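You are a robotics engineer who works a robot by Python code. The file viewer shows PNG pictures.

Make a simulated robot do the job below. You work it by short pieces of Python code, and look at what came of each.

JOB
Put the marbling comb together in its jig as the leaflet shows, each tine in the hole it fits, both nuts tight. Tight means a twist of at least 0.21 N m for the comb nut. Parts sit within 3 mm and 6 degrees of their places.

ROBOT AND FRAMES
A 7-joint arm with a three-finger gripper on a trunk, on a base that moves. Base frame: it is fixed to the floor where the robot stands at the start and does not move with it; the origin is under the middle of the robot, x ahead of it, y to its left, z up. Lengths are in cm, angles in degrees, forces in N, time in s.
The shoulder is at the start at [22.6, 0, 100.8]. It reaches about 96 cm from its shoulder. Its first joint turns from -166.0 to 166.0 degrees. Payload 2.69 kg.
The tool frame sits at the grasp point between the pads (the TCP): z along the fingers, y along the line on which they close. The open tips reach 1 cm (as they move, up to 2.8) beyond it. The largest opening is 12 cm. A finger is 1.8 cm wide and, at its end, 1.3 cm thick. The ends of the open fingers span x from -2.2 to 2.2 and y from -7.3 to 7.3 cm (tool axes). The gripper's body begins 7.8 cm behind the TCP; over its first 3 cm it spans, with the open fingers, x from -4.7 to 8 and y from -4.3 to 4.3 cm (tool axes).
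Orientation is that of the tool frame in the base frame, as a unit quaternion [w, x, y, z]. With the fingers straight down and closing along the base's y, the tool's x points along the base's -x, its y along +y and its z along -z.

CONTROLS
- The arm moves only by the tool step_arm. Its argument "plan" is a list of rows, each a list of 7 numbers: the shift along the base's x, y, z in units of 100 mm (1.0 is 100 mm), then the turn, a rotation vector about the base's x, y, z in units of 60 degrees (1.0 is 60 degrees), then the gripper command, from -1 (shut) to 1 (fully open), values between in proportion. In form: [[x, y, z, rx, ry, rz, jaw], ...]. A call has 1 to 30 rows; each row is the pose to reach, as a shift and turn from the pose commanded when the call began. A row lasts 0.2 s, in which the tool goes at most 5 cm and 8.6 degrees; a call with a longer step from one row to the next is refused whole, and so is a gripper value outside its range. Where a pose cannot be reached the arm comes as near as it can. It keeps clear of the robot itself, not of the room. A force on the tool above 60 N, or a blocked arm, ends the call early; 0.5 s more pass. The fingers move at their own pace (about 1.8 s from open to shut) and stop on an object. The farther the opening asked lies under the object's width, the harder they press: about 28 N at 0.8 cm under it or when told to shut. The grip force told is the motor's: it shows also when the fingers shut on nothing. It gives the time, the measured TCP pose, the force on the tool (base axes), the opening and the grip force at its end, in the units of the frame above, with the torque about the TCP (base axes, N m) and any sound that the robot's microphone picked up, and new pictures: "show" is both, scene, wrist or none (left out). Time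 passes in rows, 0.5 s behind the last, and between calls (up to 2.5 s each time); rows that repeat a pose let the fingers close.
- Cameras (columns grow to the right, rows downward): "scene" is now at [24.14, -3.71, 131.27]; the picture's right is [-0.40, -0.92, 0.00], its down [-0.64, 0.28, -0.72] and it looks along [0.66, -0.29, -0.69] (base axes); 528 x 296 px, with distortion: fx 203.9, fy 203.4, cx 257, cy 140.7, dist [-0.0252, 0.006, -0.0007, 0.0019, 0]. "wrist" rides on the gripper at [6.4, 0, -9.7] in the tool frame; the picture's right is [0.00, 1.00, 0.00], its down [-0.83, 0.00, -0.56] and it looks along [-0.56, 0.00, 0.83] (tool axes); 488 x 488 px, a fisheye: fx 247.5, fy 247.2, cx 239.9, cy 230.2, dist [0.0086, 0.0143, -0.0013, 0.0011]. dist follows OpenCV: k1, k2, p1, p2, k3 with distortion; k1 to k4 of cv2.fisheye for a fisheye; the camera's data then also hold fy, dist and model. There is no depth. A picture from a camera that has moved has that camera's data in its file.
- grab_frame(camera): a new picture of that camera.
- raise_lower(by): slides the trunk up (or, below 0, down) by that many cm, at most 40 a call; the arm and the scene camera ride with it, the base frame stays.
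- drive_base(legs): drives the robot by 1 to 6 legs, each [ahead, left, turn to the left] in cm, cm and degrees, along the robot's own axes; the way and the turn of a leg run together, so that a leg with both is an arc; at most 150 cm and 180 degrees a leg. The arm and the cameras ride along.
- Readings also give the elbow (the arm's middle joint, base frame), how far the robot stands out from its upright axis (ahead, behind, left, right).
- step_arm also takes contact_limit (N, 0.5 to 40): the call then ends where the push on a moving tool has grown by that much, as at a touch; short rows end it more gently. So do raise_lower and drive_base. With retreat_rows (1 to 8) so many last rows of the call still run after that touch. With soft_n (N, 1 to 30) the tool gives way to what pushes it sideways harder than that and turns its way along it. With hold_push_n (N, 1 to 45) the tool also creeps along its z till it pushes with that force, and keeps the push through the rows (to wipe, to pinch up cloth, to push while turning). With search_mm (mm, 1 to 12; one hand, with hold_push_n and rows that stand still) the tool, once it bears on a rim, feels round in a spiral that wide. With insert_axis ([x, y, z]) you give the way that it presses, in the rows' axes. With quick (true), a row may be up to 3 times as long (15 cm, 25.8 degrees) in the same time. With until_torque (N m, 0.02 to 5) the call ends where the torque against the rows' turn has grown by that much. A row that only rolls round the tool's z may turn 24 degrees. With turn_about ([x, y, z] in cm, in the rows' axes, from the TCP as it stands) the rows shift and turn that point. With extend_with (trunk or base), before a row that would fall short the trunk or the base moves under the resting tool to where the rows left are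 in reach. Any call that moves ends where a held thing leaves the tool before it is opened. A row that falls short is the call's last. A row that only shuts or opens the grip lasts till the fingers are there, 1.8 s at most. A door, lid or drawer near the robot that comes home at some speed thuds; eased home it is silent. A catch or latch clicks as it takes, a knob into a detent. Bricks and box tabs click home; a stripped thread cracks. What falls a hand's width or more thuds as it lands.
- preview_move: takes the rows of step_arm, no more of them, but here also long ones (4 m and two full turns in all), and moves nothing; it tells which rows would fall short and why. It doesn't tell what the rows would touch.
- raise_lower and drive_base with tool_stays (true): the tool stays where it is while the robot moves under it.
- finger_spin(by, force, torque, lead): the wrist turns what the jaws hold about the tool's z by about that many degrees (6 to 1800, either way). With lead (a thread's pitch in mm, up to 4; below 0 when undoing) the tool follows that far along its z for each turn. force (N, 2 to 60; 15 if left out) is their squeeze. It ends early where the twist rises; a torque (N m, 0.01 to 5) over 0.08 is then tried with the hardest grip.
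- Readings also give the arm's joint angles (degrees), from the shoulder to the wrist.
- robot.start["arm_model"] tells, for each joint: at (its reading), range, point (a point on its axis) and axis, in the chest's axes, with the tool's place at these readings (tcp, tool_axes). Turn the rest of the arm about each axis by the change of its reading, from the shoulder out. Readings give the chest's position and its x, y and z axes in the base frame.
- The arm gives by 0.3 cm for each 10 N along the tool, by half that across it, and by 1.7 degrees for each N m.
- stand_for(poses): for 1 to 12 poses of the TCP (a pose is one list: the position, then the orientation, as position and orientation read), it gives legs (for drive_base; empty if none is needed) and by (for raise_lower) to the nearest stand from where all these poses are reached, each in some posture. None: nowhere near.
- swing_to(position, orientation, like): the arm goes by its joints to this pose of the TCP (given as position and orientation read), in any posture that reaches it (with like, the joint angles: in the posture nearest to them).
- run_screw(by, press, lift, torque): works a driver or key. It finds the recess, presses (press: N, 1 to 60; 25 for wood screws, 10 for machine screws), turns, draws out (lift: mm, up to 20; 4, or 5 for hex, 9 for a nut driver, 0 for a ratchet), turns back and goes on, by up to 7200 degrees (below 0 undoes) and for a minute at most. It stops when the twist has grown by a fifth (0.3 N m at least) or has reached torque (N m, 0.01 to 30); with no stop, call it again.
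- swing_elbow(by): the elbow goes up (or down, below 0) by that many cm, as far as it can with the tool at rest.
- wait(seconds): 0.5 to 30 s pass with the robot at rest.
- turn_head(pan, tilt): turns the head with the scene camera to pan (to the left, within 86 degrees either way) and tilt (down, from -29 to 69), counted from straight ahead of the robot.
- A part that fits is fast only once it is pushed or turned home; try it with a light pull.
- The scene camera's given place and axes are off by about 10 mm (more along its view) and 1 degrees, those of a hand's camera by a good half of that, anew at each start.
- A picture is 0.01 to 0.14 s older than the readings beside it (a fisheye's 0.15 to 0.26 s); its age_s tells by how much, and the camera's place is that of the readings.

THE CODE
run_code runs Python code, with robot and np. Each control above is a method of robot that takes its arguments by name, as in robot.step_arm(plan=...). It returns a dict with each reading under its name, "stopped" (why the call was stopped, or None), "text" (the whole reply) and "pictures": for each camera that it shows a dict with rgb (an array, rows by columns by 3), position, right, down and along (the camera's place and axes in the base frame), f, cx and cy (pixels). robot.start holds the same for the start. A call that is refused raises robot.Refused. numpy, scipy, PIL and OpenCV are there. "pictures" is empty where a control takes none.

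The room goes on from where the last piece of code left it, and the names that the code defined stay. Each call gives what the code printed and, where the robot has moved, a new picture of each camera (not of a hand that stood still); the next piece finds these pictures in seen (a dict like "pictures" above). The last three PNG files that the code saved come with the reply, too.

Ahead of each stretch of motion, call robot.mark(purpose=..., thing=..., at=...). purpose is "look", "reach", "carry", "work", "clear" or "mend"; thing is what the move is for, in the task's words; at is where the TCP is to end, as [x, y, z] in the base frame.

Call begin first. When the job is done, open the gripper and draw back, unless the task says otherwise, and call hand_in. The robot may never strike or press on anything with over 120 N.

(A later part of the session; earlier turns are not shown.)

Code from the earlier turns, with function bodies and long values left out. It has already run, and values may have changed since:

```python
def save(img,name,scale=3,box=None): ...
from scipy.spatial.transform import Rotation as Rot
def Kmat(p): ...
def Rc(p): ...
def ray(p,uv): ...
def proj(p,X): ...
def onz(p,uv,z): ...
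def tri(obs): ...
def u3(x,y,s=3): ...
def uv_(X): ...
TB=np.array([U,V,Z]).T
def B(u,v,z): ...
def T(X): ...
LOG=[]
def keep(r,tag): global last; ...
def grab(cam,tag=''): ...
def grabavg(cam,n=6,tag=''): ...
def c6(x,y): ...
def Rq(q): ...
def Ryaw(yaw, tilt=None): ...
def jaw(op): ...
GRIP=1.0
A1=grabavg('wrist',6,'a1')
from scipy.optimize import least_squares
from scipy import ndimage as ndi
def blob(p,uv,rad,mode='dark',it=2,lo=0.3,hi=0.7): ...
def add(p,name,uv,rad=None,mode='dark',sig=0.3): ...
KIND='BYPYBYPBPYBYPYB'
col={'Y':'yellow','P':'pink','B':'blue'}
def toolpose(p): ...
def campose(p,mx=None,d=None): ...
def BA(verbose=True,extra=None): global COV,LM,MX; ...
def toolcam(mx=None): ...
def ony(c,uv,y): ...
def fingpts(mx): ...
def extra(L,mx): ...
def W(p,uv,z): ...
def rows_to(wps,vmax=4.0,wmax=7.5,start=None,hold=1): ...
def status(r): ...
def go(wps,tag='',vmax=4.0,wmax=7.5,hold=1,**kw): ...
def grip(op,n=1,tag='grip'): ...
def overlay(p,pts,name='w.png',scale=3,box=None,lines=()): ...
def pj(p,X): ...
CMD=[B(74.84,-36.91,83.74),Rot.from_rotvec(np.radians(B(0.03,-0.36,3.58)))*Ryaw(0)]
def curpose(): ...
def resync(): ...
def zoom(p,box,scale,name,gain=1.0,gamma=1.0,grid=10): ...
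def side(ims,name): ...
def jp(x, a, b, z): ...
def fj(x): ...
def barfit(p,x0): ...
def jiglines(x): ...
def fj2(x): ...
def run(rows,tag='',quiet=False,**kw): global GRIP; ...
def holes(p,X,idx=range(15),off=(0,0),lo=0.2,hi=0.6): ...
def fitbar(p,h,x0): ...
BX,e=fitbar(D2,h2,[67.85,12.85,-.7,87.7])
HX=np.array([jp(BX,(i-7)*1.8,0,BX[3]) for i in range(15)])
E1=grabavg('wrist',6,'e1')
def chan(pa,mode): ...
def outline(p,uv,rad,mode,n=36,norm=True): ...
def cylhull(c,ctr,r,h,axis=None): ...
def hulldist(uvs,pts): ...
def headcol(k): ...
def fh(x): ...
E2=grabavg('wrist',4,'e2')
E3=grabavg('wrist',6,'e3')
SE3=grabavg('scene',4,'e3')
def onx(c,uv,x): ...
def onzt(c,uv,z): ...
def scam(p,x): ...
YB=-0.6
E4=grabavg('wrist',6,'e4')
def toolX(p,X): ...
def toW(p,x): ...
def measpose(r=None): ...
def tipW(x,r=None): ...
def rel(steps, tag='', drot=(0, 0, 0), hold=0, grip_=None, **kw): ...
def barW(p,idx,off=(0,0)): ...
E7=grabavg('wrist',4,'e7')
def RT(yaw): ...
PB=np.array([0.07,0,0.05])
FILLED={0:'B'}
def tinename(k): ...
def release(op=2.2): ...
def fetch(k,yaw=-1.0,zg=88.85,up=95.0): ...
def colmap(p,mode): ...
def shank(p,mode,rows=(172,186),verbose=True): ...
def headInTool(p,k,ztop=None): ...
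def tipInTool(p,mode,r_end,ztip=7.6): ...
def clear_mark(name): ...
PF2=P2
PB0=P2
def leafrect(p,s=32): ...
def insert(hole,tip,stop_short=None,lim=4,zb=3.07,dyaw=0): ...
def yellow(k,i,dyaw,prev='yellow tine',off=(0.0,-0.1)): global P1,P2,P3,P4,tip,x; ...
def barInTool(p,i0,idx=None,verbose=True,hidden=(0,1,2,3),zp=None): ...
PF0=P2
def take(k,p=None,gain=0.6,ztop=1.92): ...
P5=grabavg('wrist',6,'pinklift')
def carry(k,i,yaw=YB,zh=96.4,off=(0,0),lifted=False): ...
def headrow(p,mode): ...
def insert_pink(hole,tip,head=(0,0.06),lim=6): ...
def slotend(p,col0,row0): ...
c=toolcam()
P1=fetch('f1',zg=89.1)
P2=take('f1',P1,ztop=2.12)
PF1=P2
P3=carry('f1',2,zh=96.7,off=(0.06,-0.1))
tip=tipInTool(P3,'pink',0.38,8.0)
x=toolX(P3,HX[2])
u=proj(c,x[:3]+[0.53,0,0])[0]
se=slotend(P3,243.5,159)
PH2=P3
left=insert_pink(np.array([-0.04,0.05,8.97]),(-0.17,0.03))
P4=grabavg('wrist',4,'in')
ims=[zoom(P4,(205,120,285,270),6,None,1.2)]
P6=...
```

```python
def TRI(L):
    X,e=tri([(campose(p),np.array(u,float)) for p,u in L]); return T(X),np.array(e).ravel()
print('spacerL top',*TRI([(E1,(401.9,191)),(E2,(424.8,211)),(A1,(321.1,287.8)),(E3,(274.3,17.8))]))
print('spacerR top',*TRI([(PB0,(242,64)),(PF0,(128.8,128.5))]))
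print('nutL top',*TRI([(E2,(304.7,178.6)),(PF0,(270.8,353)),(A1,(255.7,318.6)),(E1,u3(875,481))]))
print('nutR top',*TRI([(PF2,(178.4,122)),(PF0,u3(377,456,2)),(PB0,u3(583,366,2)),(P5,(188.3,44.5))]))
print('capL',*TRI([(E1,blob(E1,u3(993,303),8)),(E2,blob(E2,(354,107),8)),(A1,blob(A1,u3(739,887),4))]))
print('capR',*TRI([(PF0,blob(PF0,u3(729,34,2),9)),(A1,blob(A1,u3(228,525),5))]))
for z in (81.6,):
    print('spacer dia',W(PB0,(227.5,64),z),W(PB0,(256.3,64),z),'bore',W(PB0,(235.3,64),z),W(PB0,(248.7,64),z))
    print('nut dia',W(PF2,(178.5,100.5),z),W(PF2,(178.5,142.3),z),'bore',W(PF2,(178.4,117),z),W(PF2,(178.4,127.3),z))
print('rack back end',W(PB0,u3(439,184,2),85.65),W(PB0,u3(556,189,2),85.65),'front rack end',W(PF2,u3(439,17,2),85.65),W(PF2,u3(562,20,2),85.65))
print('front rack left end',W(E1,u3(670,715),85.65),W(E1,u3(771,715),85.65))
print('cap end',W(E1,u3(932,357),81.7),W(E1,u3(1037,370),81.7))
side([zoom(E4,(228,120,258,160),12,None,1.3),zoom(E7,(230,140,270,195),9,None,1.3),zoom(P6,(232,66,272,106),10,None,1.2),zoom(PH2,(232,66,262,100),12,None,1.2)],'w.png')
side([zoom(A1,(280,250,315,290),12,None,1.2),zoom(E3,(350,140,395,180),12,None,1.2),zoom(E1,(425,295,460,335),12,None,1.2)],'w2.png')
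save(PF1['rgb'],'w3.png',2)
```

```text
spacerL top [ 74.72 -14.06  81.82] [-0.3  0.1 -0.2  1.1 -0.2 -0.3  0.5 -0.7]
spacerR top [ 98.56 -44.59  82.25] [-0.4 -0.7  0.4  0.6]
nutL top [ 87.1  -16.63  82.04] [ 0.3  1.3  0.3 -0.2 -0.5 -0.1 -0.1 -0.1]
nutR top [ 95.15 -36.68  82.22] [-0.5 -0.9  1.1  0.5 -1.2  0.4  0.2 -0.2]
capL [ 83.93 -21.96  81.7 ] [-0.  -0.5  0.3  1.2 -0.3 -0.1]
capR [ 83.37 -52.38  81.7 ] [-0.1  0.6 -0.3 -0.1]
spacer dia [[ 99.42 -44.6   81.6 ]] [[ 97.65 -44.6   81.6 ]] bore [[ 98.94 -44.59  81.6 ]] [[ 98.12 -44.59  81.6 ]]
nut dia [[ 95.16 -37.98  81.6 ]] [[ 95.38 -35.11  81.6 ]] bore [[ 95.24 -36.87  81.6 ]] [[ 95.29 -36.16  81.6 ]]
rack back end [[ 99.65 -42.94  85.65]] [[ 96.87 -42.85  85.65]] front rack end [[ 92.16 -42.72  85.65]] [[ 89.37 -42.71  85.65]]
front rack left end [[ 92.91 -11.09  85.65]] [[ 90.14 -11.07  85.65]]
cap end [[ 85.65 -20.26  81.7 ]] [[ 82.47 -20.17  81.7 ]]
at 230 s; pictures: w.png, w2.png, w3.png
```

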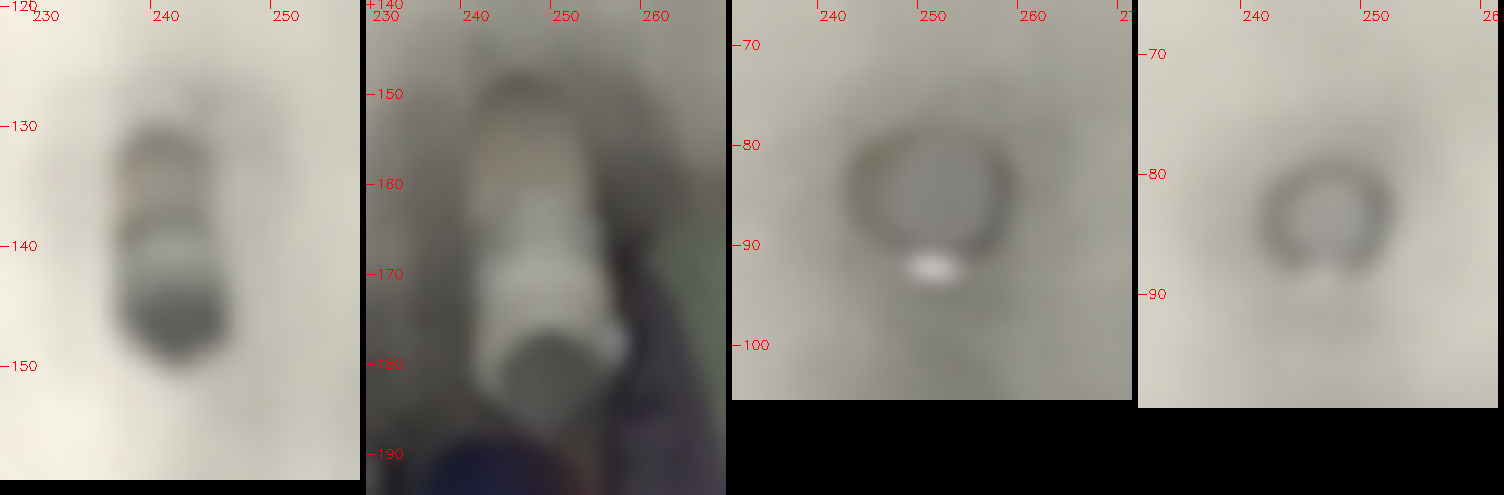

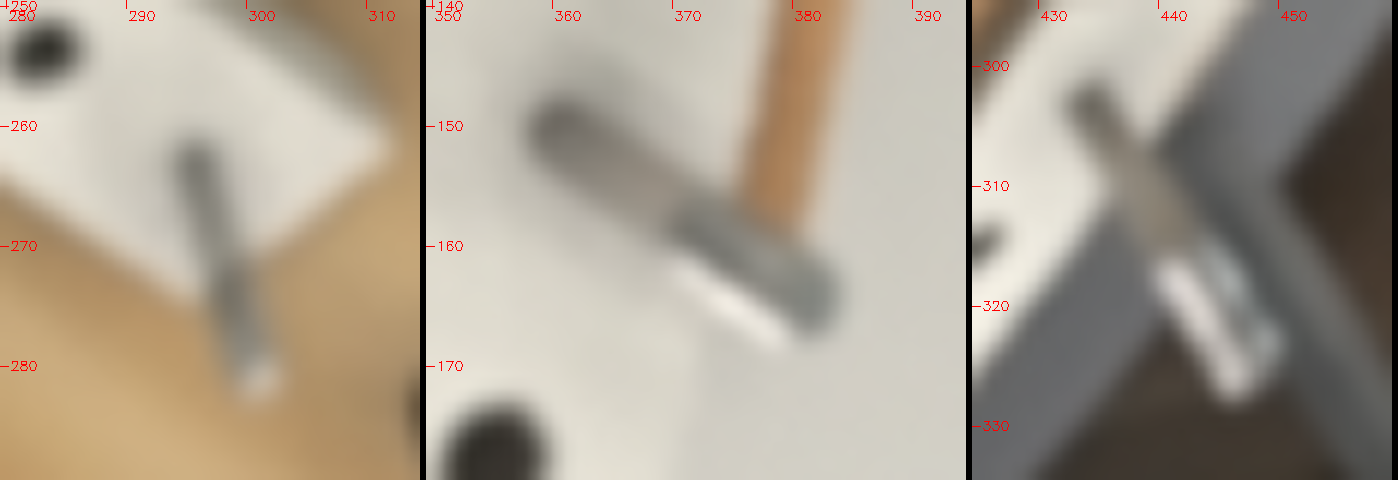

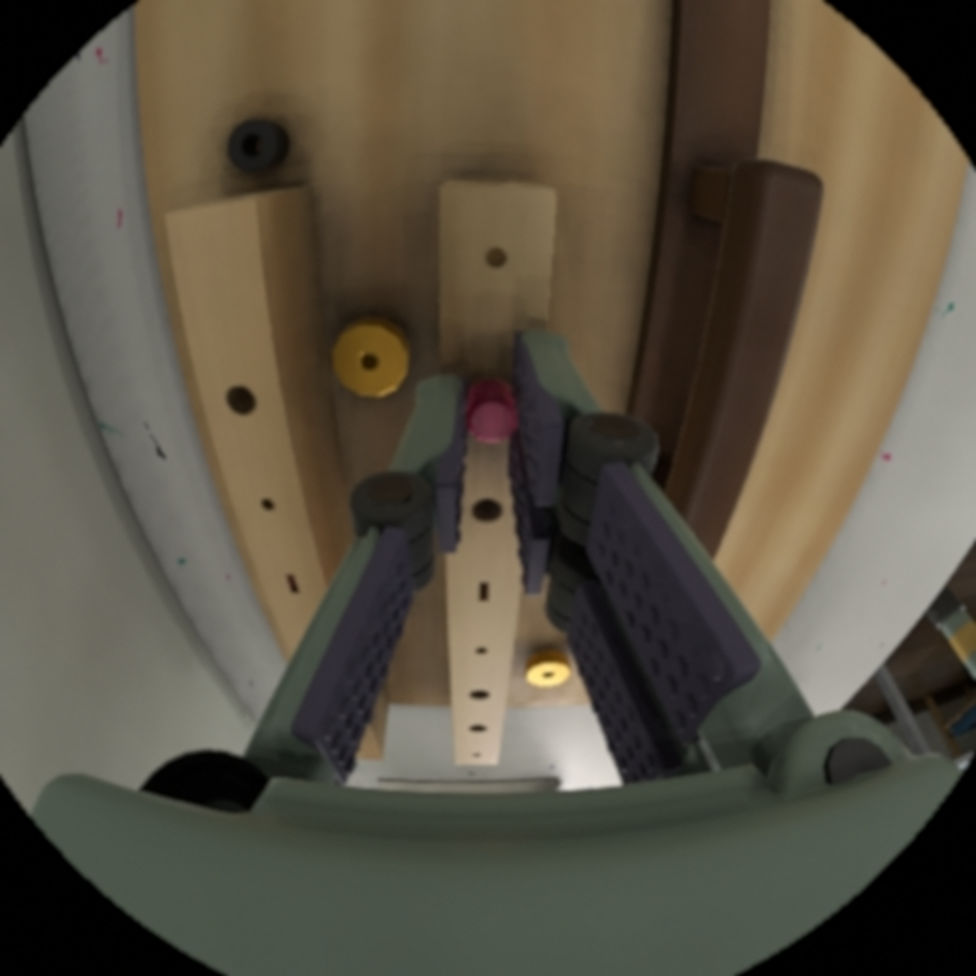

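```python
print('stud R top',*TRI([(E3,(381,164.3)),(P6,(251.8,84.6)),(E7,(250,181.5)),(E4,(242.3,146)),(E1,(447,326)),(PH2,(247.2,83.6))]))
print('stud R base',W(E3,(360.8,150.5),87.65),W(E1,(434,303),87.65))
STUD=[jp(BX,s*15.2,0,87.65) for s in(-1,1)]; print(STUD)
SPL=np.array([74.72,-14.06,81.85])
robot.mark(purpose='reach',thing='spacer',at=list(B(SPL[0],SPL[1],83.8)))
p0=T(CMD[0]); P=SPL+PB
go([((p0[0],p0[1],95),CMD[1],GRIP,2.5),((p0[0]+4,p0[1]-3,96),RT(-0.6),jaw(3.0)),((P[0],P[1]+2,92),RT(-0.6),jaw(3.2)),((P[0],P[1],87.5),RT(-0.6),jaw(3.2),2.5),((P[0],P[1],83.87),RT(-0.6),jaw(3.0),1.3)],'to spacer',hold=2,quiet=True)
Q1=grabavg('wrist',4,'spacer pre'); zoom(Q1,(205,160,285,240),10,'w.png',2.0)
def cylInTool(p,P0,r,h,mode='dark',fitr=False,radf=1.6):
    c=toolcam(); u=proj(c,P0)[0]; sc=247/np.linalg.norm(P0-c['position'])
    o=outline(p,u,sc*r*radf,mode,48)
    def f(x): return hulldist(proj(c,cylhull(c,np.r_[x[:2],P0[2]],x[2] if fitr else r,h)),o)
    s=least_squares(f,np.r_[P0[:2],r],loss='cauchy',f_scale=.3,x_scale=0.1); return s.x,np.median(np.abs(s.fun))
print(toolX(Q1,SPL),cylInTool(Q1,toolX(Q1,SPL-[0,0,0.6]),0.88,1.2,fitr=True))
```

```text
stud R top [67.69 -2.38 91.38] [ 0.6 -0.  -1.4  0.6 -0.6  0.1 -1.2  0.1  0.9 -0.9  0.2  1.7]
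stud R base [[67.65 -2.33 87.65]] [[67.42 -2.11 87.65]]
[array([67.68, -2.33, 87.65]), array([68.  , 28.07, 87.65])]
to spacer t 233.5 [ 74.71 -13.95  83.78] F [ 0.07  0.15 -0.08] open 3.01 0.0 err [-0.08  0.11 -0.09] [0.14 0.37 0.22]  
[ 0.12 -0.01  1.93] (array([-0.13,  1.25,  1.25]), np.float64(0.802087034226787))
at 234 s; pictures: scene, wrist, w.png
```

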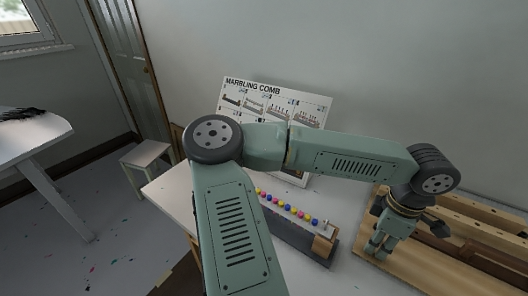

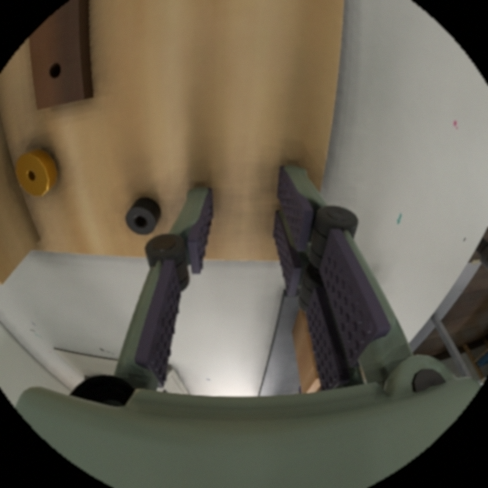

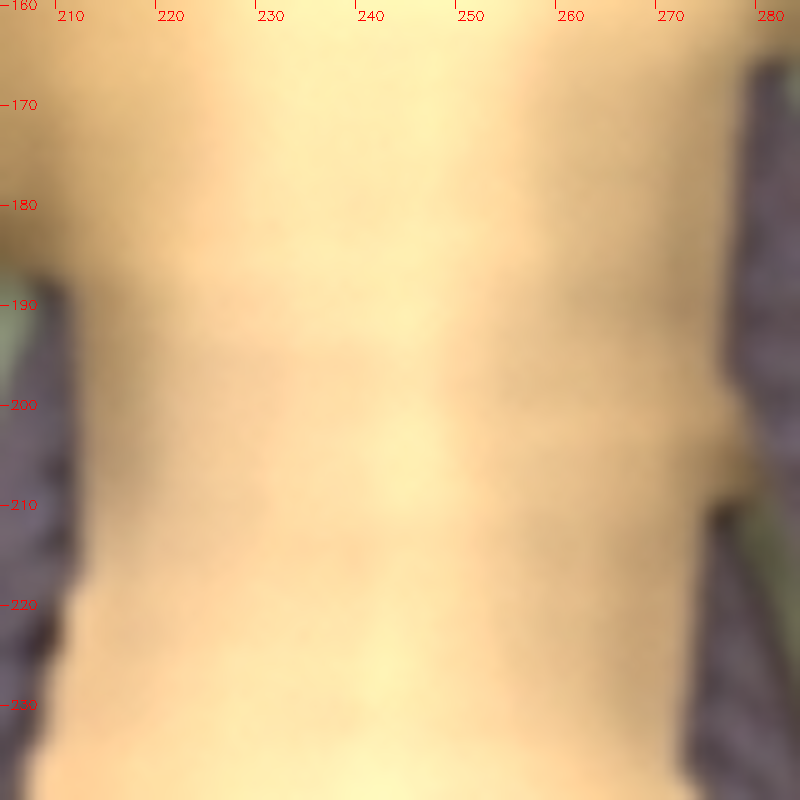

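```python
print(last['text'])
print('now',W(Q1,(140.5,221),81.85),'nut',W(Q1,(31.5,176),82.0),'cap hole',W(Q1,(55,70.5),81.7))
Snow=grabavg('scene',4,'now')
side([zoom(SE3,(345,195,425,275),8,None,1.3),zoom(seen['scene'] if False else Snow,(345,195,425,275),8,None,1.3)],'s.png')
for p in LOG:
    if p['cam']=='wrist' and p['id']>E1['id']:
        u=pj(p,[74.72,-14.06,81.3])[0]
        if np.hypot(u[0]-240,u[1]-230)<275 and 3<u[1]<385 and 3<u[0]<485:
            print(p['id'],p['tag'],u,p['rgb'][int(u[1])-1:int(u[1])+2,int(u[0])-1:int(u[0])+2].mean((0,1)).round())
```

```text
time: 233.5
position: [63.76, -41.37, 83.78]
orientation: [0.001, -0.554, 0.832, 0.003]
contact_force: [-0.2, -0.1, 0.3]
mean force: [0.12, 0.11, -0.08]
ft_torque: [0.0, 0.02, 0.0]
opening: 3.01
grasp_force: 0.0
joint angles: [-60.3, 105.9, 87.1, 124.0, 75.1, 83.7, 27.1]
elbow: [57.51, -5.9, 110.42]
joints allow a turn about the tool's z of: [140.0, -200.0]
trunk travel left (down, up): [-58.0, 3.3]
robot x, y, heading: [7.31, -15.67, -22.4]
stands out: [66.9, 30.6, 35.3, 30.6]
chest position: [18.83, -20.72, 100.49]
chest axes: [[0.9246, -0.381, 0.0], [0.381, 0.9246, 0.0], [0.0, 0.0, 1.0]]
head pan, tilt: [35.0, 36.1]
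now [[ 80.45 -13.26  81.85]] nut [[ 87.22 -16.57  82.  ]] cap hole [[ 84.05 -21.94  81.7 ]]
20 e2 [421.47 209.34] [42. 43. 41.]
21 e3 [273.99  18.39] [24. 21. 17.]
23 e4 [162.19   7.11] [38. 37. 36.]
26 e6 [163.19   3.02] [31. 29. 27.]
28 pre f5 [406.44 243.51] [41. 40. 39.]
29 held f5 [406.56 243.68] [27. 25. 21.]
32 pre b5 [468.1  212.29] [40. 39. 36.]
33 held b5 [467.34 213.7 ] [31. 30. 25.]
36 pre f2 [366.83 318.83] [46. 42. 48.]
37 held f2 [367.49 317.05] [56. 51. 59.]
40 pre b0 [398.92 327.8 ] [32. 31. 26.]
41 held b0 [398.45 329.01] [28. 26. 22.]
44 pre f7 [435.16 171.92] [43. 42. 40.]
45 held f7 [435.3  172.01] [42. 41. 39.]
49 pre b6 [481.58 178.91] [44. 44. 41.]
50 held b6 [481.6  178.86] [29. 26. 22.]
53 pre f4 [392.93 275.59] [35. 34. 31.]
54 held f4 [392.93 275.55] [37. 35. 32.]
57 pre b4 [451.68 244.49] [34. 32. 28.]
58 held b4 [451.89 244.48] [26. 23. 18.]
61 pre b1 [411.83 313.44] [27. 24. 19.]
62 held b1 [412.2  313.33] [28. 26. 22.]
65 pre f0 [347.68 349.61] [39. 37. 43.]
66 held f0 [349.08 349.15] [35. 33. 39.]
69 pre f3 [377.64 296.67] [90. 97. 84.]
70 held f3 [377.75 297.17] [24. 21. 17.]
71 pinklift [356.27 241.85] [45. 44. 43.]
79 pre b3 [436.56 269.92] [32. 29. 26.]
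80 held b3 [436.84 269.13] [24. 21. 17.]
84 pre b2 [423.36 292.52] [28. 26. 23.]
85 held b2 [423.7  291.95] [24. 21. 16.]
89 pre f1 [356.37 333.79] [35. 33. 38.]
90 held f1 [356.75 335.08] [39. 37. 43.]
94 spacer pre [244.2  202.77] [141. 118.  89.]
at 234 s; pictures: s.png
```

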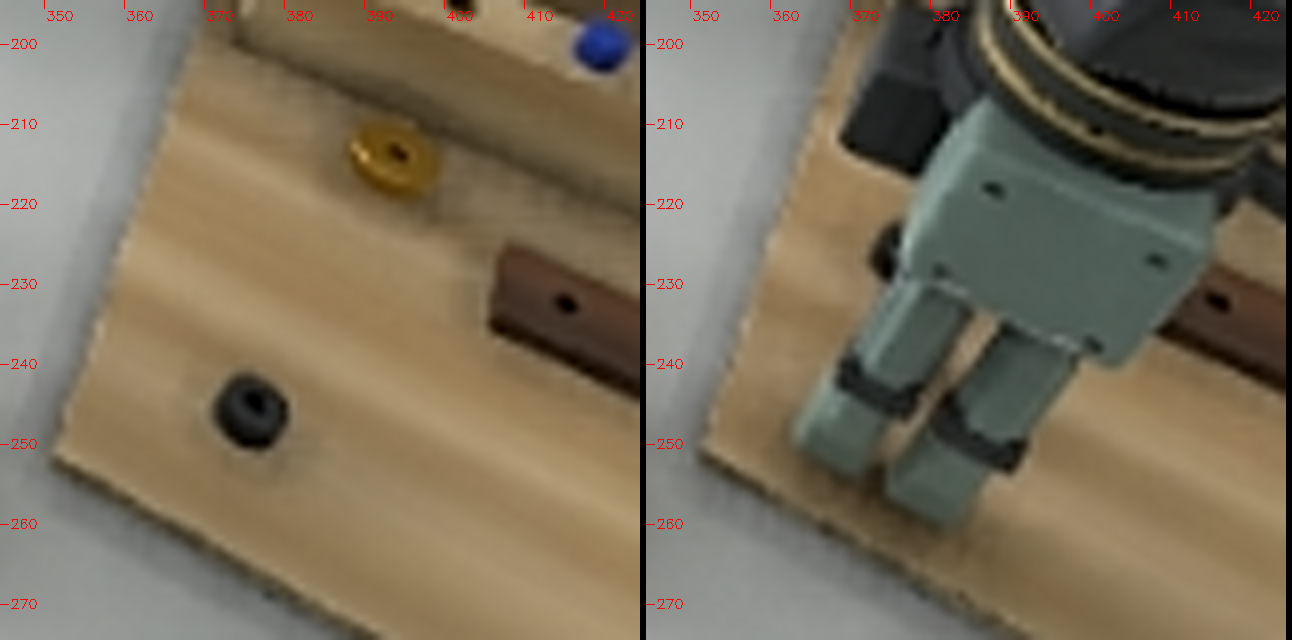

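```python
SPL=np.array([80.42,-13.3,81.85])
robot.mark(purpose='mend',thing='spacer',at=list(B(SPL[0],SPL[1],83.8)))
p0=T(CMD[0]); P=SPL+PB
go([((p0[0],p0[1],86.3),CMD[1],GRIP,1.8),((p0[0]+2,p0[1]+0.3,87),RT(-0.6),jaw(3.2),2),((P[0],P[1],86.5),RT(-0.6),jaw(3.2),2)],'to spacer',hold=2,quiet=True)
Q1=grabavg('wrist',4,'spacer hover'); zoom(Q1,(205,140,285,220),10,'w.png',1.6)
P0=toolX(Q1,SPL-[0,0,0.6]); print(P0,cylInTool(Q1,P0,0.88,1.2,fitr=True))
```

```text
to spacer t 235.2 [ 80.29 -13.29  86.37] F [-0.14 -0.1  -0.48] open 3.18 0.0 err [-0.2   0.01 -0.13] [-0.02  0.34  0.22]  
[ 0.03 -0.14  5.12] (array([ 0.03, -0.1 ,  0.9 ]), np.float64(0.07951844292634647))
at 235 s; pictures: scene, wrist, w.png
```

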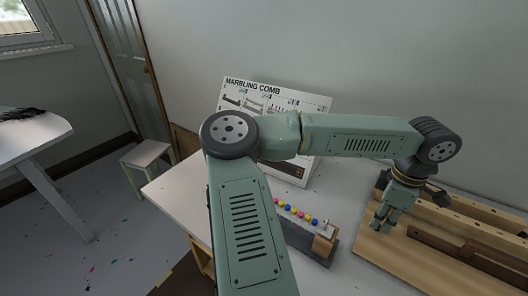

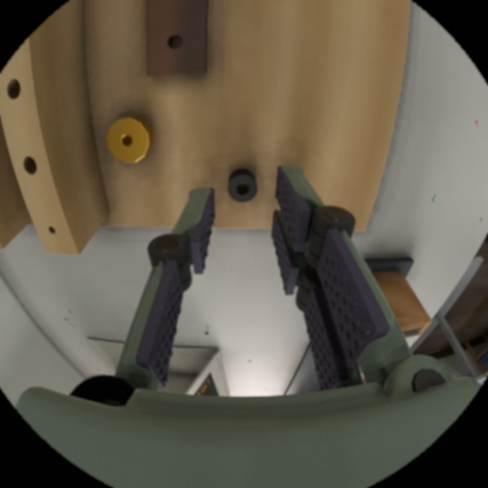

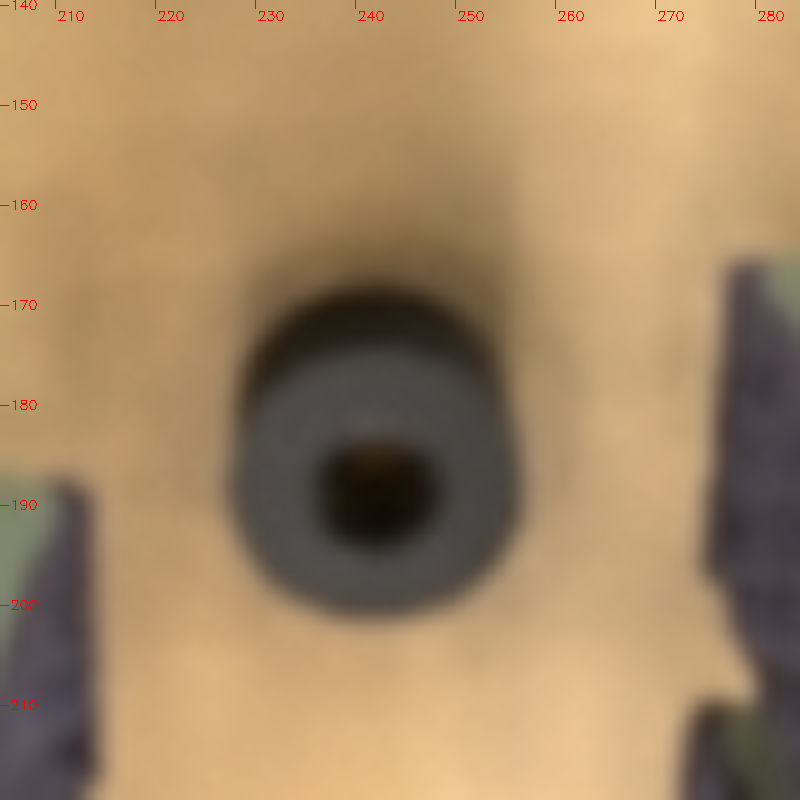

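```python
robot.mark(purpose='reach',thing='spacer',at=list(B(SPL[0],SPL[1],83.8)))
p0=T(CMD[0]); go([((p0[0]+0.08,p0[1]-0.03,83.87),CMD[1],jaw(2.9),1.3)],'down',hold=1,quiet=True)
Q2=grabavg('wrist',3,'spacer pre'); P0=toolX(Q2,SPL-[0,0,0.6]); h,e=cylInTool(Q2,P0,0.9,1.2); print(P0,h,e)
assert np.abs(h[:2]).max()<0.3 and e<0.5
grip(0.9)
Q3=grabavg('wrist',6,'spacer held'); side([zoom(Q2,(215,170,275,240),9,None,2),zoom(Q3,(215,170,275,240),9,None,2)],'w.png')
assert 1.6<last['opening']<1.95
S_=STUD[1]+PB+[0.1,-0.08,0]; p0=T(CMD[0])
robot.mark(purpose='carry',thing='spacer',at=list(B(STUD[1][0],STUD[1][1],90.9)))
go([((p0[0],p0[1],87.5),CMD[1],GRIP,2.5),((77,-6,95),RT(YB),GRIP),((71,22,97),RT(YB),GRIP),((S_[0],S_[1],96.6),RT(YB),GRIP,2.5),((S_[0],S_[1],95.4),RT(YB),GRIP,1.0)],'hover',vmax=4.5,hold=2,quiet=True)
Q4=grabavg('wrist',8,'spacer hover stud'); overlay(Q4,[STUD[1],STUD[1]+[0,0,3.73]],'w2.png',9,(205,110,285,240))
```

```text
down t 236.5 [ 80.43 -13.37  83.85] F [-0.2 -0.3  0.2] open 2.93 0.0 err [-0.14 -0.04 -0.02] [-0.02  0.34  0.22]  
[-0.06  0.01  2.6 ] [-0.11  0.13  0.9 ] 0.18317690332089853
t 237.5 uvz [ 80.42 -13.37  83.84] rot [ 0.16  0.03 -0.28] F [ 0.01 -0.04  0.02] M [-0.02 -0.01 -0.02] open 1.81 grip 23.0 stopped None
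   joints [-55.4, 104.8, 89.3, 112.8, 76.0, 85.1, 33.5] elbow [ 58.07  15.   109.75] trunk 3.3
   meas-cmd [-0.15 -0.04 -0.03] [0.01 0.18 0.22]
hover t 241.4 [68.26 28.   95.46] F [ 0.02 -0.11 -0.24] open 1.81 23.1 err [0.09 0.02 0.06] [0.01 0.18 0.22]
at 241 s; pictures: scene, wrist, w.png, w2.png
```

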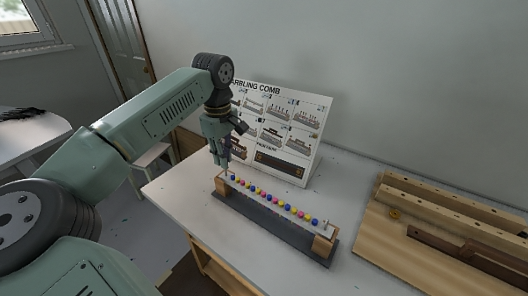

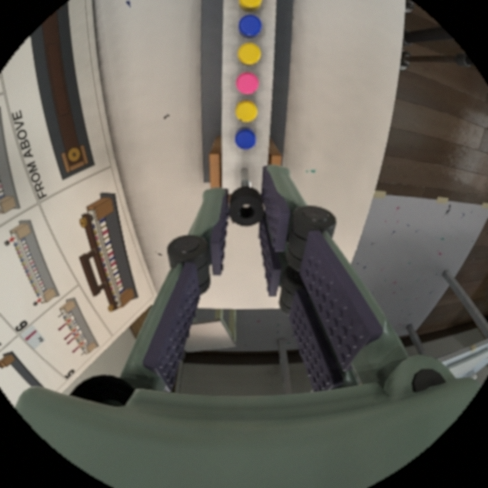

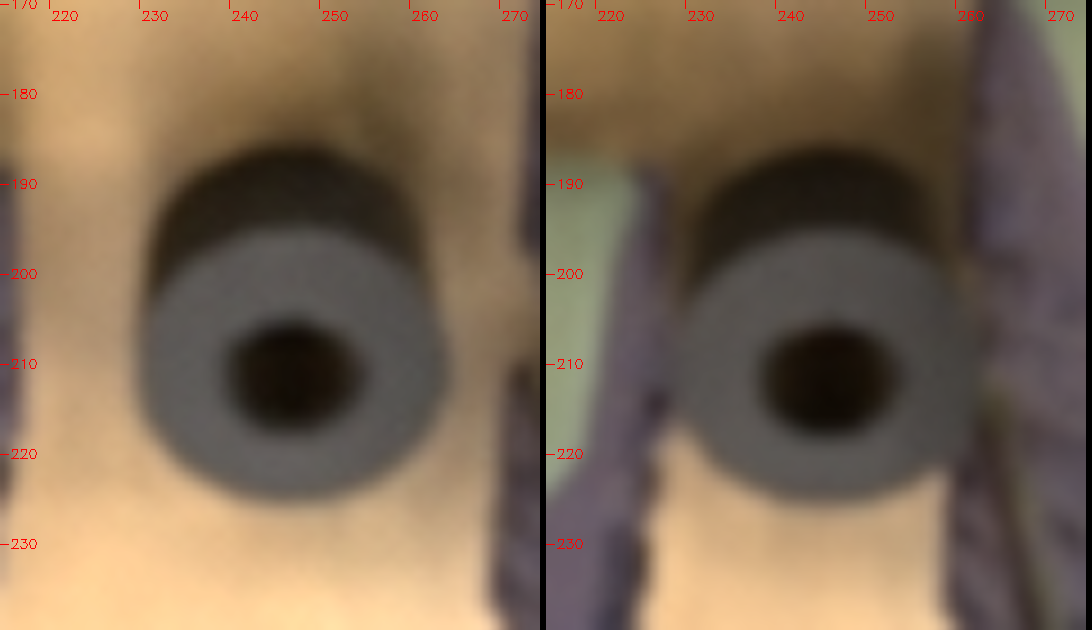

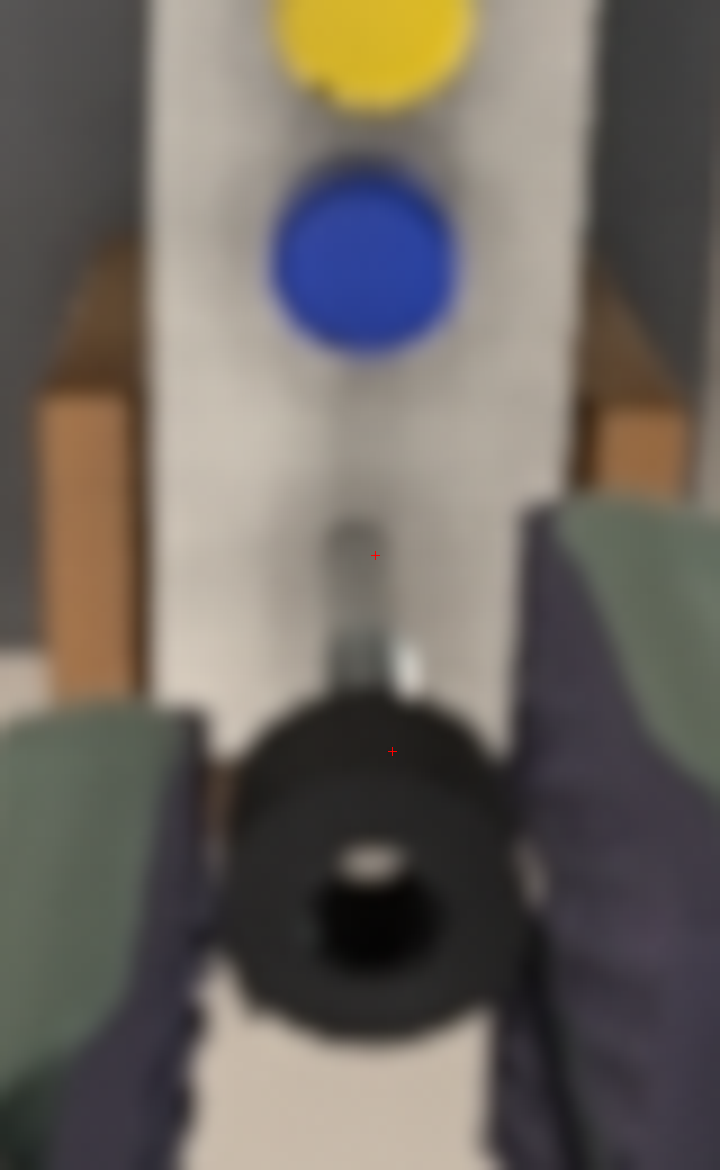

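```python
def barFromHeads(p,a0,idx,zprior=None):
    # place in tool axes of the bar-top point a0 cm along the bar from its middle
    t,R=p.get('_tp') or toolpose(p); c=toolcam()
    P0=R.inv().apply(jp(BX,a0,0,87.65)@TB.T-t); d0=R.inv().apply((HX[14]-HX[0])@TB.T/25.2)
    P0[2]=0.4*P0[2]+0.6*(T(CMD[0])[2]-87.72) if zprior is None else zprior
    def X(x,a,b=0,up=0):
        Q=Rot.from_rotvec(np.radians([0,x[3],x[4]])); d=Q.apply(d0); n=np.cross([0,0,1],d); return x[:3]+d*(a-a0)+n*b+np.array([0,0,-up])
    x=np.r_[P0,0,0]; OLs={}
    for i in idx:
        Xi=X(x,(i-7)*1.8,0,0.9); u=proj(c,Xi)[0]; sc=247/np.linalg.norm(Xi-c['position'])
        if not(sc*0.8<u[1]<370): continue
        u=blob(p,u,sc*1.0,col[KIND[i]]); OLs[i]=outline(p,u,sc*1.05,col[KIND[i]],norm=False)
    def f(x):
        r=[]
        for i,o in OLs.items():
            j=list(OLs).index(i); off=np.r_[x[6+2*j:8+2*j],0]
            r.append(hulldist(proj(c,cylhull(c,X(x,(i-7)*1.8,0,0.85)+off,x[5],0.6)),o)/0.8)
        return np.r_[np.concatenate(r),x[6:]/0.05,(x[3:5]-[0,0.15])/0.2,(x[:3]-P0)/[0.25,0.25,0.08]]
    s=least_squares(f,np.r_[x,0.63,np.zeros(2*len(OLs))],loss='soft_l1',x_scale=0.1); x=s.x
    print('from heads',list(OLs),x[:6],'prior',P0,'+-',np.sqrt(np.diag(np.linalg.inv(s.jac.T@s.jac)))[:3])
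    return x[:5]
def baredges(p,z,rows):
    c=toolcam(); g=p['avg'].mean(2); out=[]
    for y in rows:
        xs=np.arange(205,290,0.1); pr=ndi.map_coordinates(g,[xs*0+y,xs],order=3); d=np.gradient(ndi.gaussian_filter1d(pr,5))
        l=xs[np.argmax(np.where(xs<232,d,-9))]; r_=xs[np.argmin(np.where(xs>258,d,9))]; A=onzt(c,[(l,y),(r_,y)],z); out.append((A[:,0].mean(),A[:,1].mean(),A[1,1]-A[0,1]))
    return np.array(out)
xs=barFromHeads(Q4,15.2,range(10,15)); c=toolcam()
print(baredges(Q4,xs[2],[40,70,100,125,145,160]).T)
print('stud near edge',onzt(c,(244.5,167.3),xs[2])-[0.3,0,0])
b=blob(Q3,(246,211.5),11); print('bore',b,onzt(c,b,1.98))
```

```text
from heads [10, 11, 12, 13, 14] [0.06 0.07 7.67 0.04 0.22 0.64] prior [-0.04  0.25  7.73] +- [0.03 0.04 0.11]
[[9.16 7.14 5.12 3.4  1.98 0.87]
 [0.15 0.14 0.13 0.11 0.1  0.1 ]
 [3.27 3.27 3.26 3.27 3.28 3.28]]
stud near edge [[0.01 0.11 7.67]]
bore [246.08 211.78] [[-0.15  0.08  1.98]]
at 241 s; pictures: none, as the robot has not moved
```

```python
def slide_on(stud,bore,ztop_gap,travel,lim=5,tag='slide'):
    d=T(CMD[1].apply([stud[0]-bore[0],stud[1]-bore[1],0])); p0=T(CMD[0]); R0=CMD[1]
    def P(dz): return p0+[d[0],d[1],-dz]
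    r=go([(P(max(ztop_gap-0.5,0.1)),R0,GRIP,0.3),(P(ztop_gap+0.5),R0,GRIP,0.25),(P(travel-0.35),R0,GRIP,0.5),(P(travel+0.4),R0,GRIP,0.2)],tag,hold=0,contact_limit=lim,quiet=True)
    went=p0[2]-T(CMD[0])[2]; print('   corr',d[:2],'went',round(went,2),'of',round(travel,2)); return travel-went
left=slide_on((0.03,0.09),(-0.13,0.07),0.73,4.46)
Q5=grabavg('wrist',4,'spacer on'); zoom(Q5,(205,130,285,260),7,'w.png',1.3)
```

```text
slide t 243.2 [67.85 27.87 94.49] F [0.29 0.34 0.3 ] open 1.81 23.0 err [-0.3   0.04  0.  ] [0.01 0.18 0.22] stopped in row 7: the force on the tool  
   corr [-0.02 -0.16] went 0.91 of 4.46
at 243 s; pictures: scene, wrist, w.png
```

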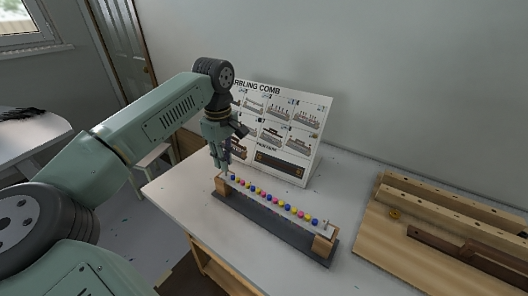

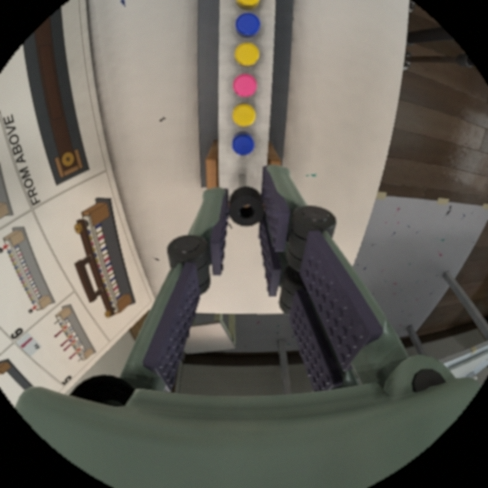

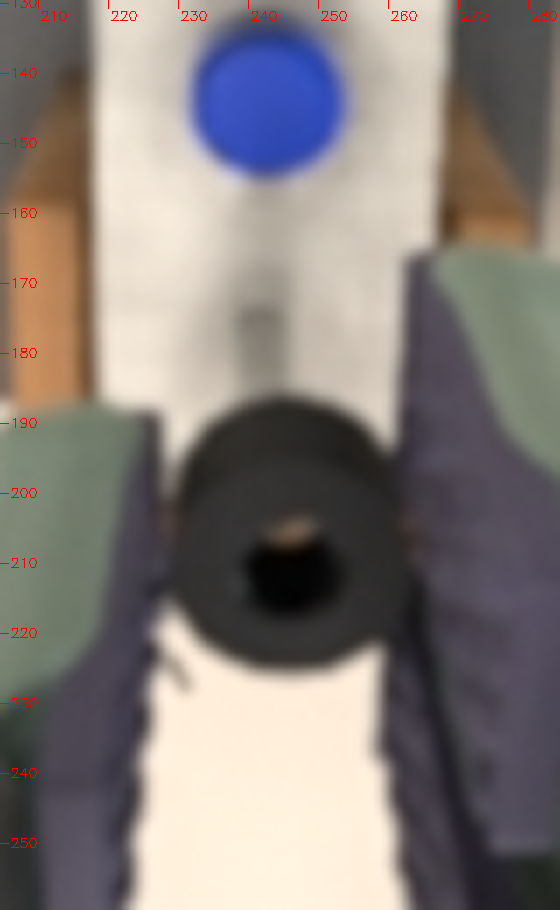

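```python
Q5=grabavg('wrist',8,'spacer rim')
xs=barFromHeads(Q5,15.2,range(10,15)); print(baredges(Q5,xs[2],[40,70,100,125,145,160]).T)
print('stud near edge',onzt(c,(242.2,173.0),xs[2])-[0.3,0,0])
zoom(Q5,(225,160,270,230),14,'w.png',1.2,0.7)
```

```text
from heads [10, 11, 12, 13, 14] [-0.07 -0.1   6.74  0.04  0.23  0.64] prior [-0.18 -0.16  6.8 ] +- [0.03 0.03 0.1 ]
[[ 9.    7.09  5.18  3.55  2.21  1.16]
 [-0.   -0.01 -0.02 -0.04 -0.06 -0.07]
 [ 3.24  3.26  3.25  3.28  3.24  3.26]]
stud near edge [[-0.09 -0.06  6.74]]
at 243 s; pictures: w.png
```

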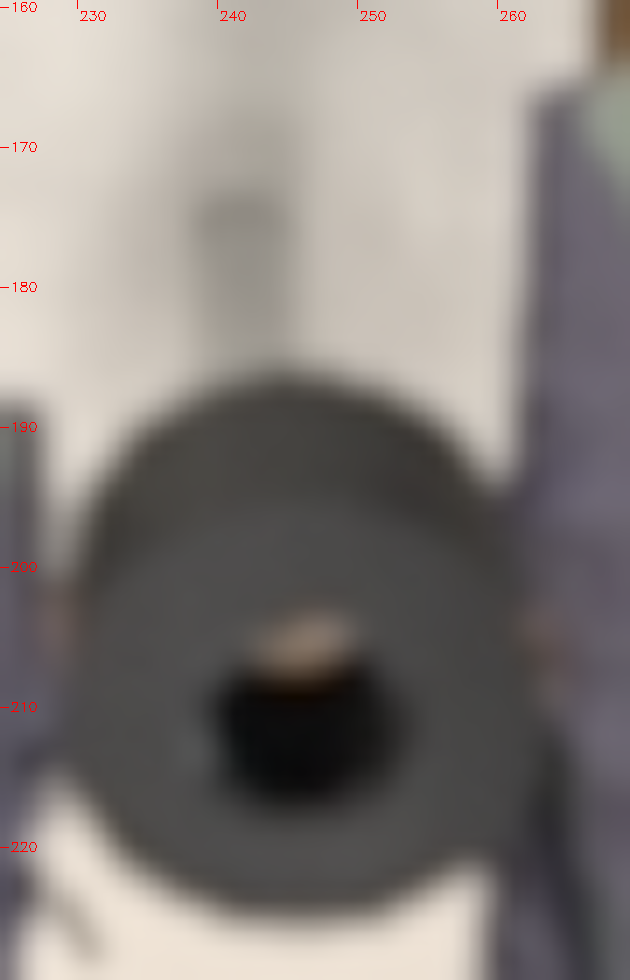

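```python
robot.mark(purpose='mend',thing='spacer',at=list(B(STUD[1][0],STUD[1][1],90.9)))
p0=T(CMD[0]); R0=CMD[1]; d=np.array([0.16,-0.04,0]); tr=6.74-3.22
r=go([(p0+d+[0,0,0.05],R0,GRIP,0.1),(p0+d+[0,0,-0.6],R0,GRIP,0.25),(p0+d+[0,0,-tr+0.35],R0,GRIP,0.5),(p0+d+[0,0,-tr-0.4],R0,GRIP,0.2)],'slide',hold=0,contact_limit=6,quiet=True)
print(p0[2]-T(CMD[0])[2],tr)
Q6=grabavg('wrist',4,'spacer on'); zoom(Q6,(205,130,285,260),7,'w.png',1.3); xs=barFromHeads(Q6,15.2,range(11,15))
```

```text
slide t 244.8 [68.11 27.75 94.38] F [ 1.46 -0.91  0.  ] open 1.81 23.2 err [-0.04 -0.08 -0.11] [-0.02  0.34  0.22] stopped in row 5: the force on the tool  
0.0 3.52
from heads [11, 12, 13, 14] [-0.16  0.12  6.73  0.04  0.18  0.64] prior [-0.31  0.1   6.75] +- [0.03 0.03 0.08]
at 245 s; pictures: scene, wrist, w.png
```

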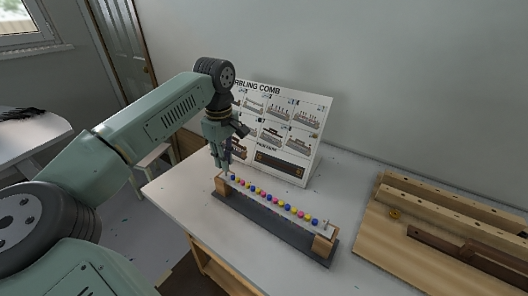

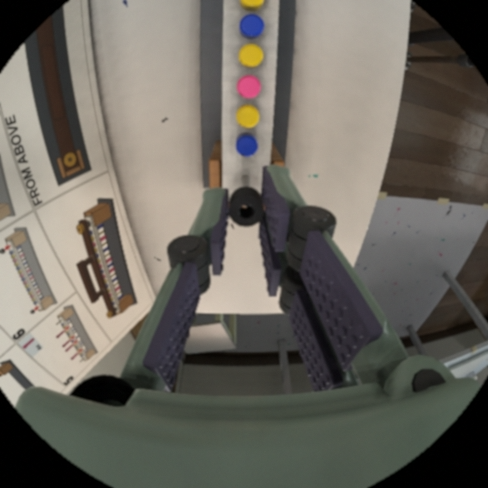

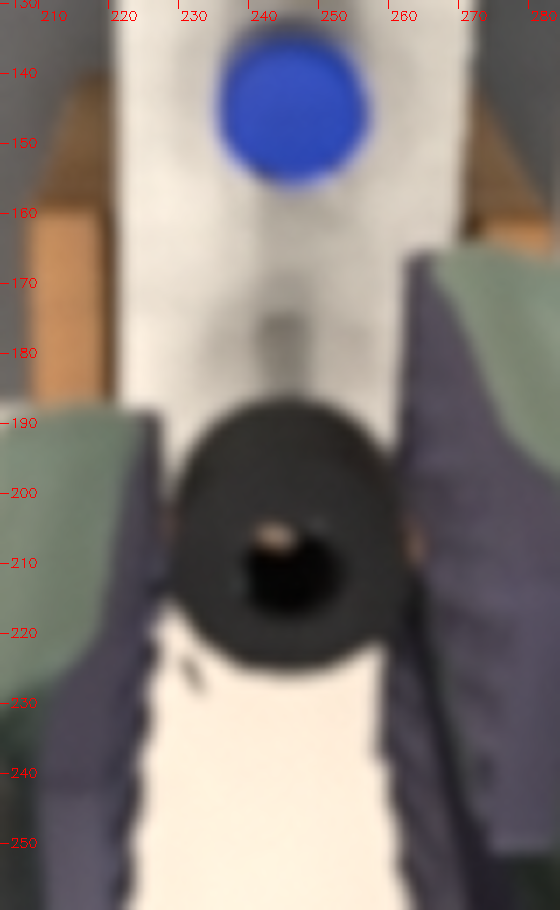

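```python
Q6=grabavg('wrist',10,'spacer rim2')
side([zoom(p,(232,165,260,225),16,None,1.3,0.6) for p in (Q4,Q5,Q6)],'w.png')
print(baredges(Q6,6.73,[40,70,100,125,145,160]).T)
a=np.arange(40)*2*np.pi/39
for z in (1.98,3.2): print(z,proj(c,[[-0.14-0.4,0.07,z],[-0.14+0.4,0.07,z],[-0.14,0.47,z],[-0.14,-0.33,z]]).ravel())
print(last['text'])
```

```text
[[9.   7.09 5.18 3.56 2.21 1.17]
 [0.21 0.2  0.19 0.18 0.17 0.17]
 [3.26 3.26 3.24 3.29 3.25 3.27]]
1.98 [245.67 218.29 246.12 204.89 253.59 211.8  238.18 211.59]
3.2 [245.13 207.26 245.52 194.6  252.44 201.12 238.19 200.92]
time: 244.8
position: [73.55, -0.3, 94.38]
orientation: [0.0, -0.554, 0.832, 0.002]
contact_force: [1.0, -1.4, 0.0]
ft_torque: [0.01, -0.01, 0.0]
opening: 1.81
grasp_force: 23.2
joint angles: [-99.0, 104.2, 77.3, 93.6, 74.8, 101.5, 92.6]
elbow: [39.53, 8.56, 110.04]
joints allow a turn about the tool's z of: [80.0, -90.0]
trunk travel left (down, up): [-58.2, 3.2]
robot x, y, heading: [7.31, -15.67, -22.4]
stands out: [59.7, 30.6, 44.5, 30.6]
chest position: [18.82, -20.72, 100.44]
chest axes: [[0.9246, -0.381, 0.0001], [0.381, 0.9246, 0.0001], [-0.0002, 0.0, 1.0]]
head pan, tilt: [35.0, 36.1]
stopped in row 5: the force on the tool changed by as much as was asked; the commanded pose now lies on the row's line, as far along as the tool got
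at 245 s; pictures: w.png
```

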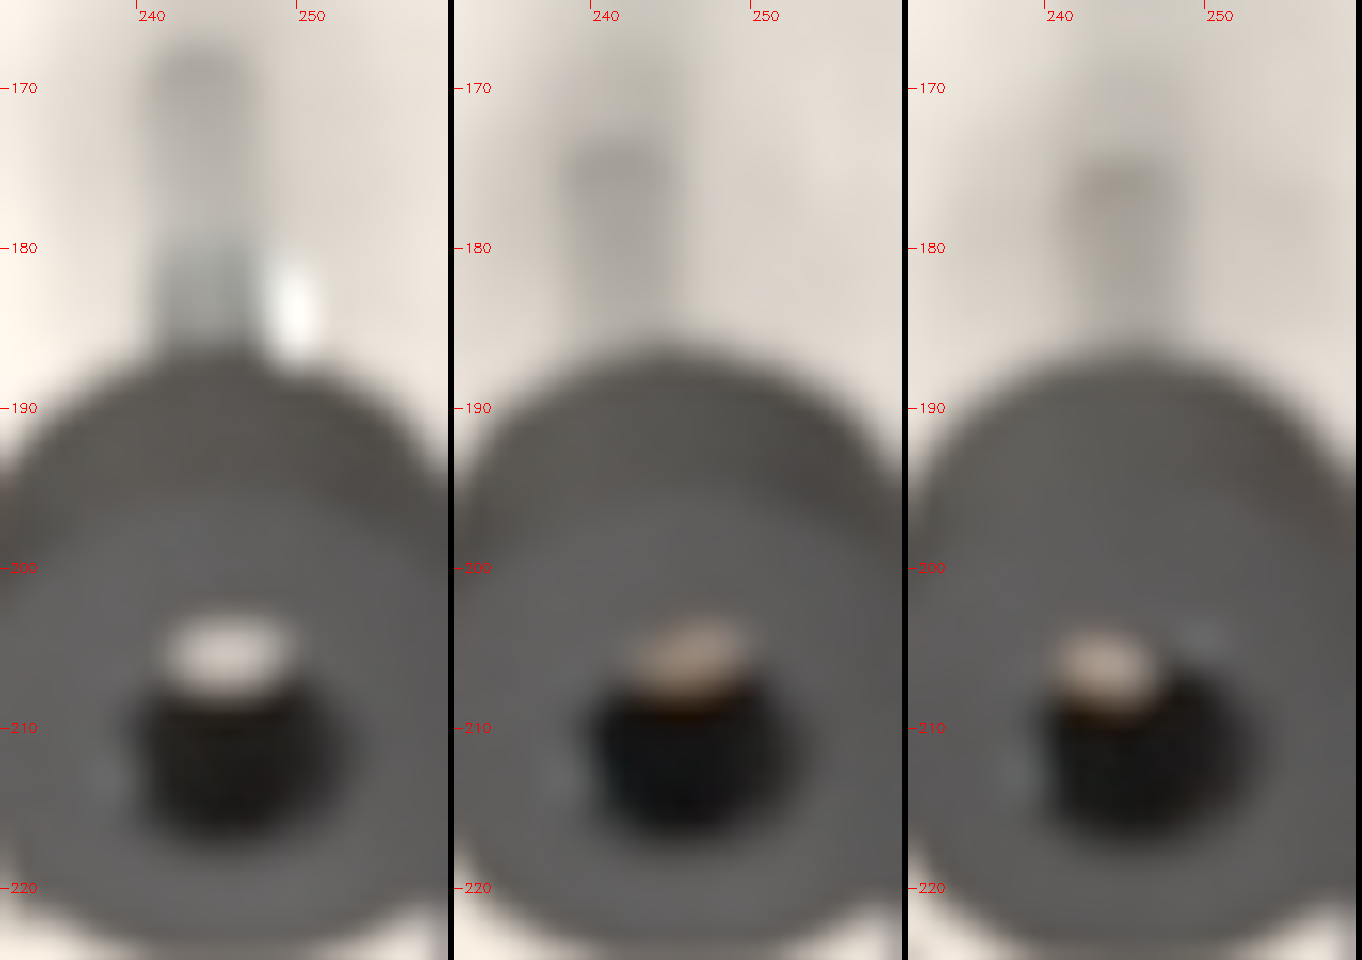

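```python
robot.mark(purpose='mend',thing='spacer',at=list(B(STUD[1][0],STUD[1][1],90.9)))
p0=T(CMD[0]); R0=CMD[1]; d=np.array([-0.07,0.02,0]); tr=6.73-3.22
r=go([(p0+d+[0,0,0.05],R0,GRIP,0.1),(p0+d+[0,0,-0.6],R0,GRIP,0.25),(p0+d+[0,0,-tr+0.35],R0,GRIP,0.5),(p0+d+[0,0,-tr-0.4],R0,GRIP,0.2)],'slide',hold=0,contact_limit=6,quiet=True)
went=p0[2]-T(CMD[0])[2]; print(went,tr)
if went<1:
    keepR=CMD[1]
    r=run([[0,0,0,0,0,0,GRIP]]*10,'search',hold_push_n=8,search_mm=2)
Q7=grabavg('wrist',6,'spacer on'); zoom(Q7,(205,130,285,260),7,'w.png',1.3); xs=barFromHeads(Q7,15.2,range(11,15))
```

```text
slide t 246.2 [68.03 27.69 94.49] F [-0.28  0.42  0.2 ] open 1.81 23.5 err [-0.07 -0.15  0.  ] [0.01 0.18 0.22] stopped in row 4: the force on the tool  
0.004148636046380716 3.5100000000000002
t 257.6 uvz [68.17 28.25 90.61] rot [-0.67  0.03 -0.6 ] F [0.02 2.25 4.73] M [0.01 0.06 0.01] open 1.81 grip 22.6 stopped stopped in row 10: it sank and bears again, or is held from two sides; the commanded pose is now the measured one
   joints [-99.6, 101.1, 80.0, 95.2, 77.2, 98.9, 93.1] elbow [ 32.55  23.68 107.74] trunk 3.2
   > the tool went since the first touch: [0.17, 0.21, -0.04]
   > stopped in row 10: it sank and bears again, or is held from two sides; the commanded pose is now the measured one
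   meas-cmd [0. 0. 0.] [0. 0. 0.]
from heads [11, 12, 13, 14] [0.06 0.06 2.91 0.04 0.17 0.64] prior [0.15 0.16 2.92] +- [0.03 0.03 0.07]
at 258 s; pictures: scene, wrist, w.png
```

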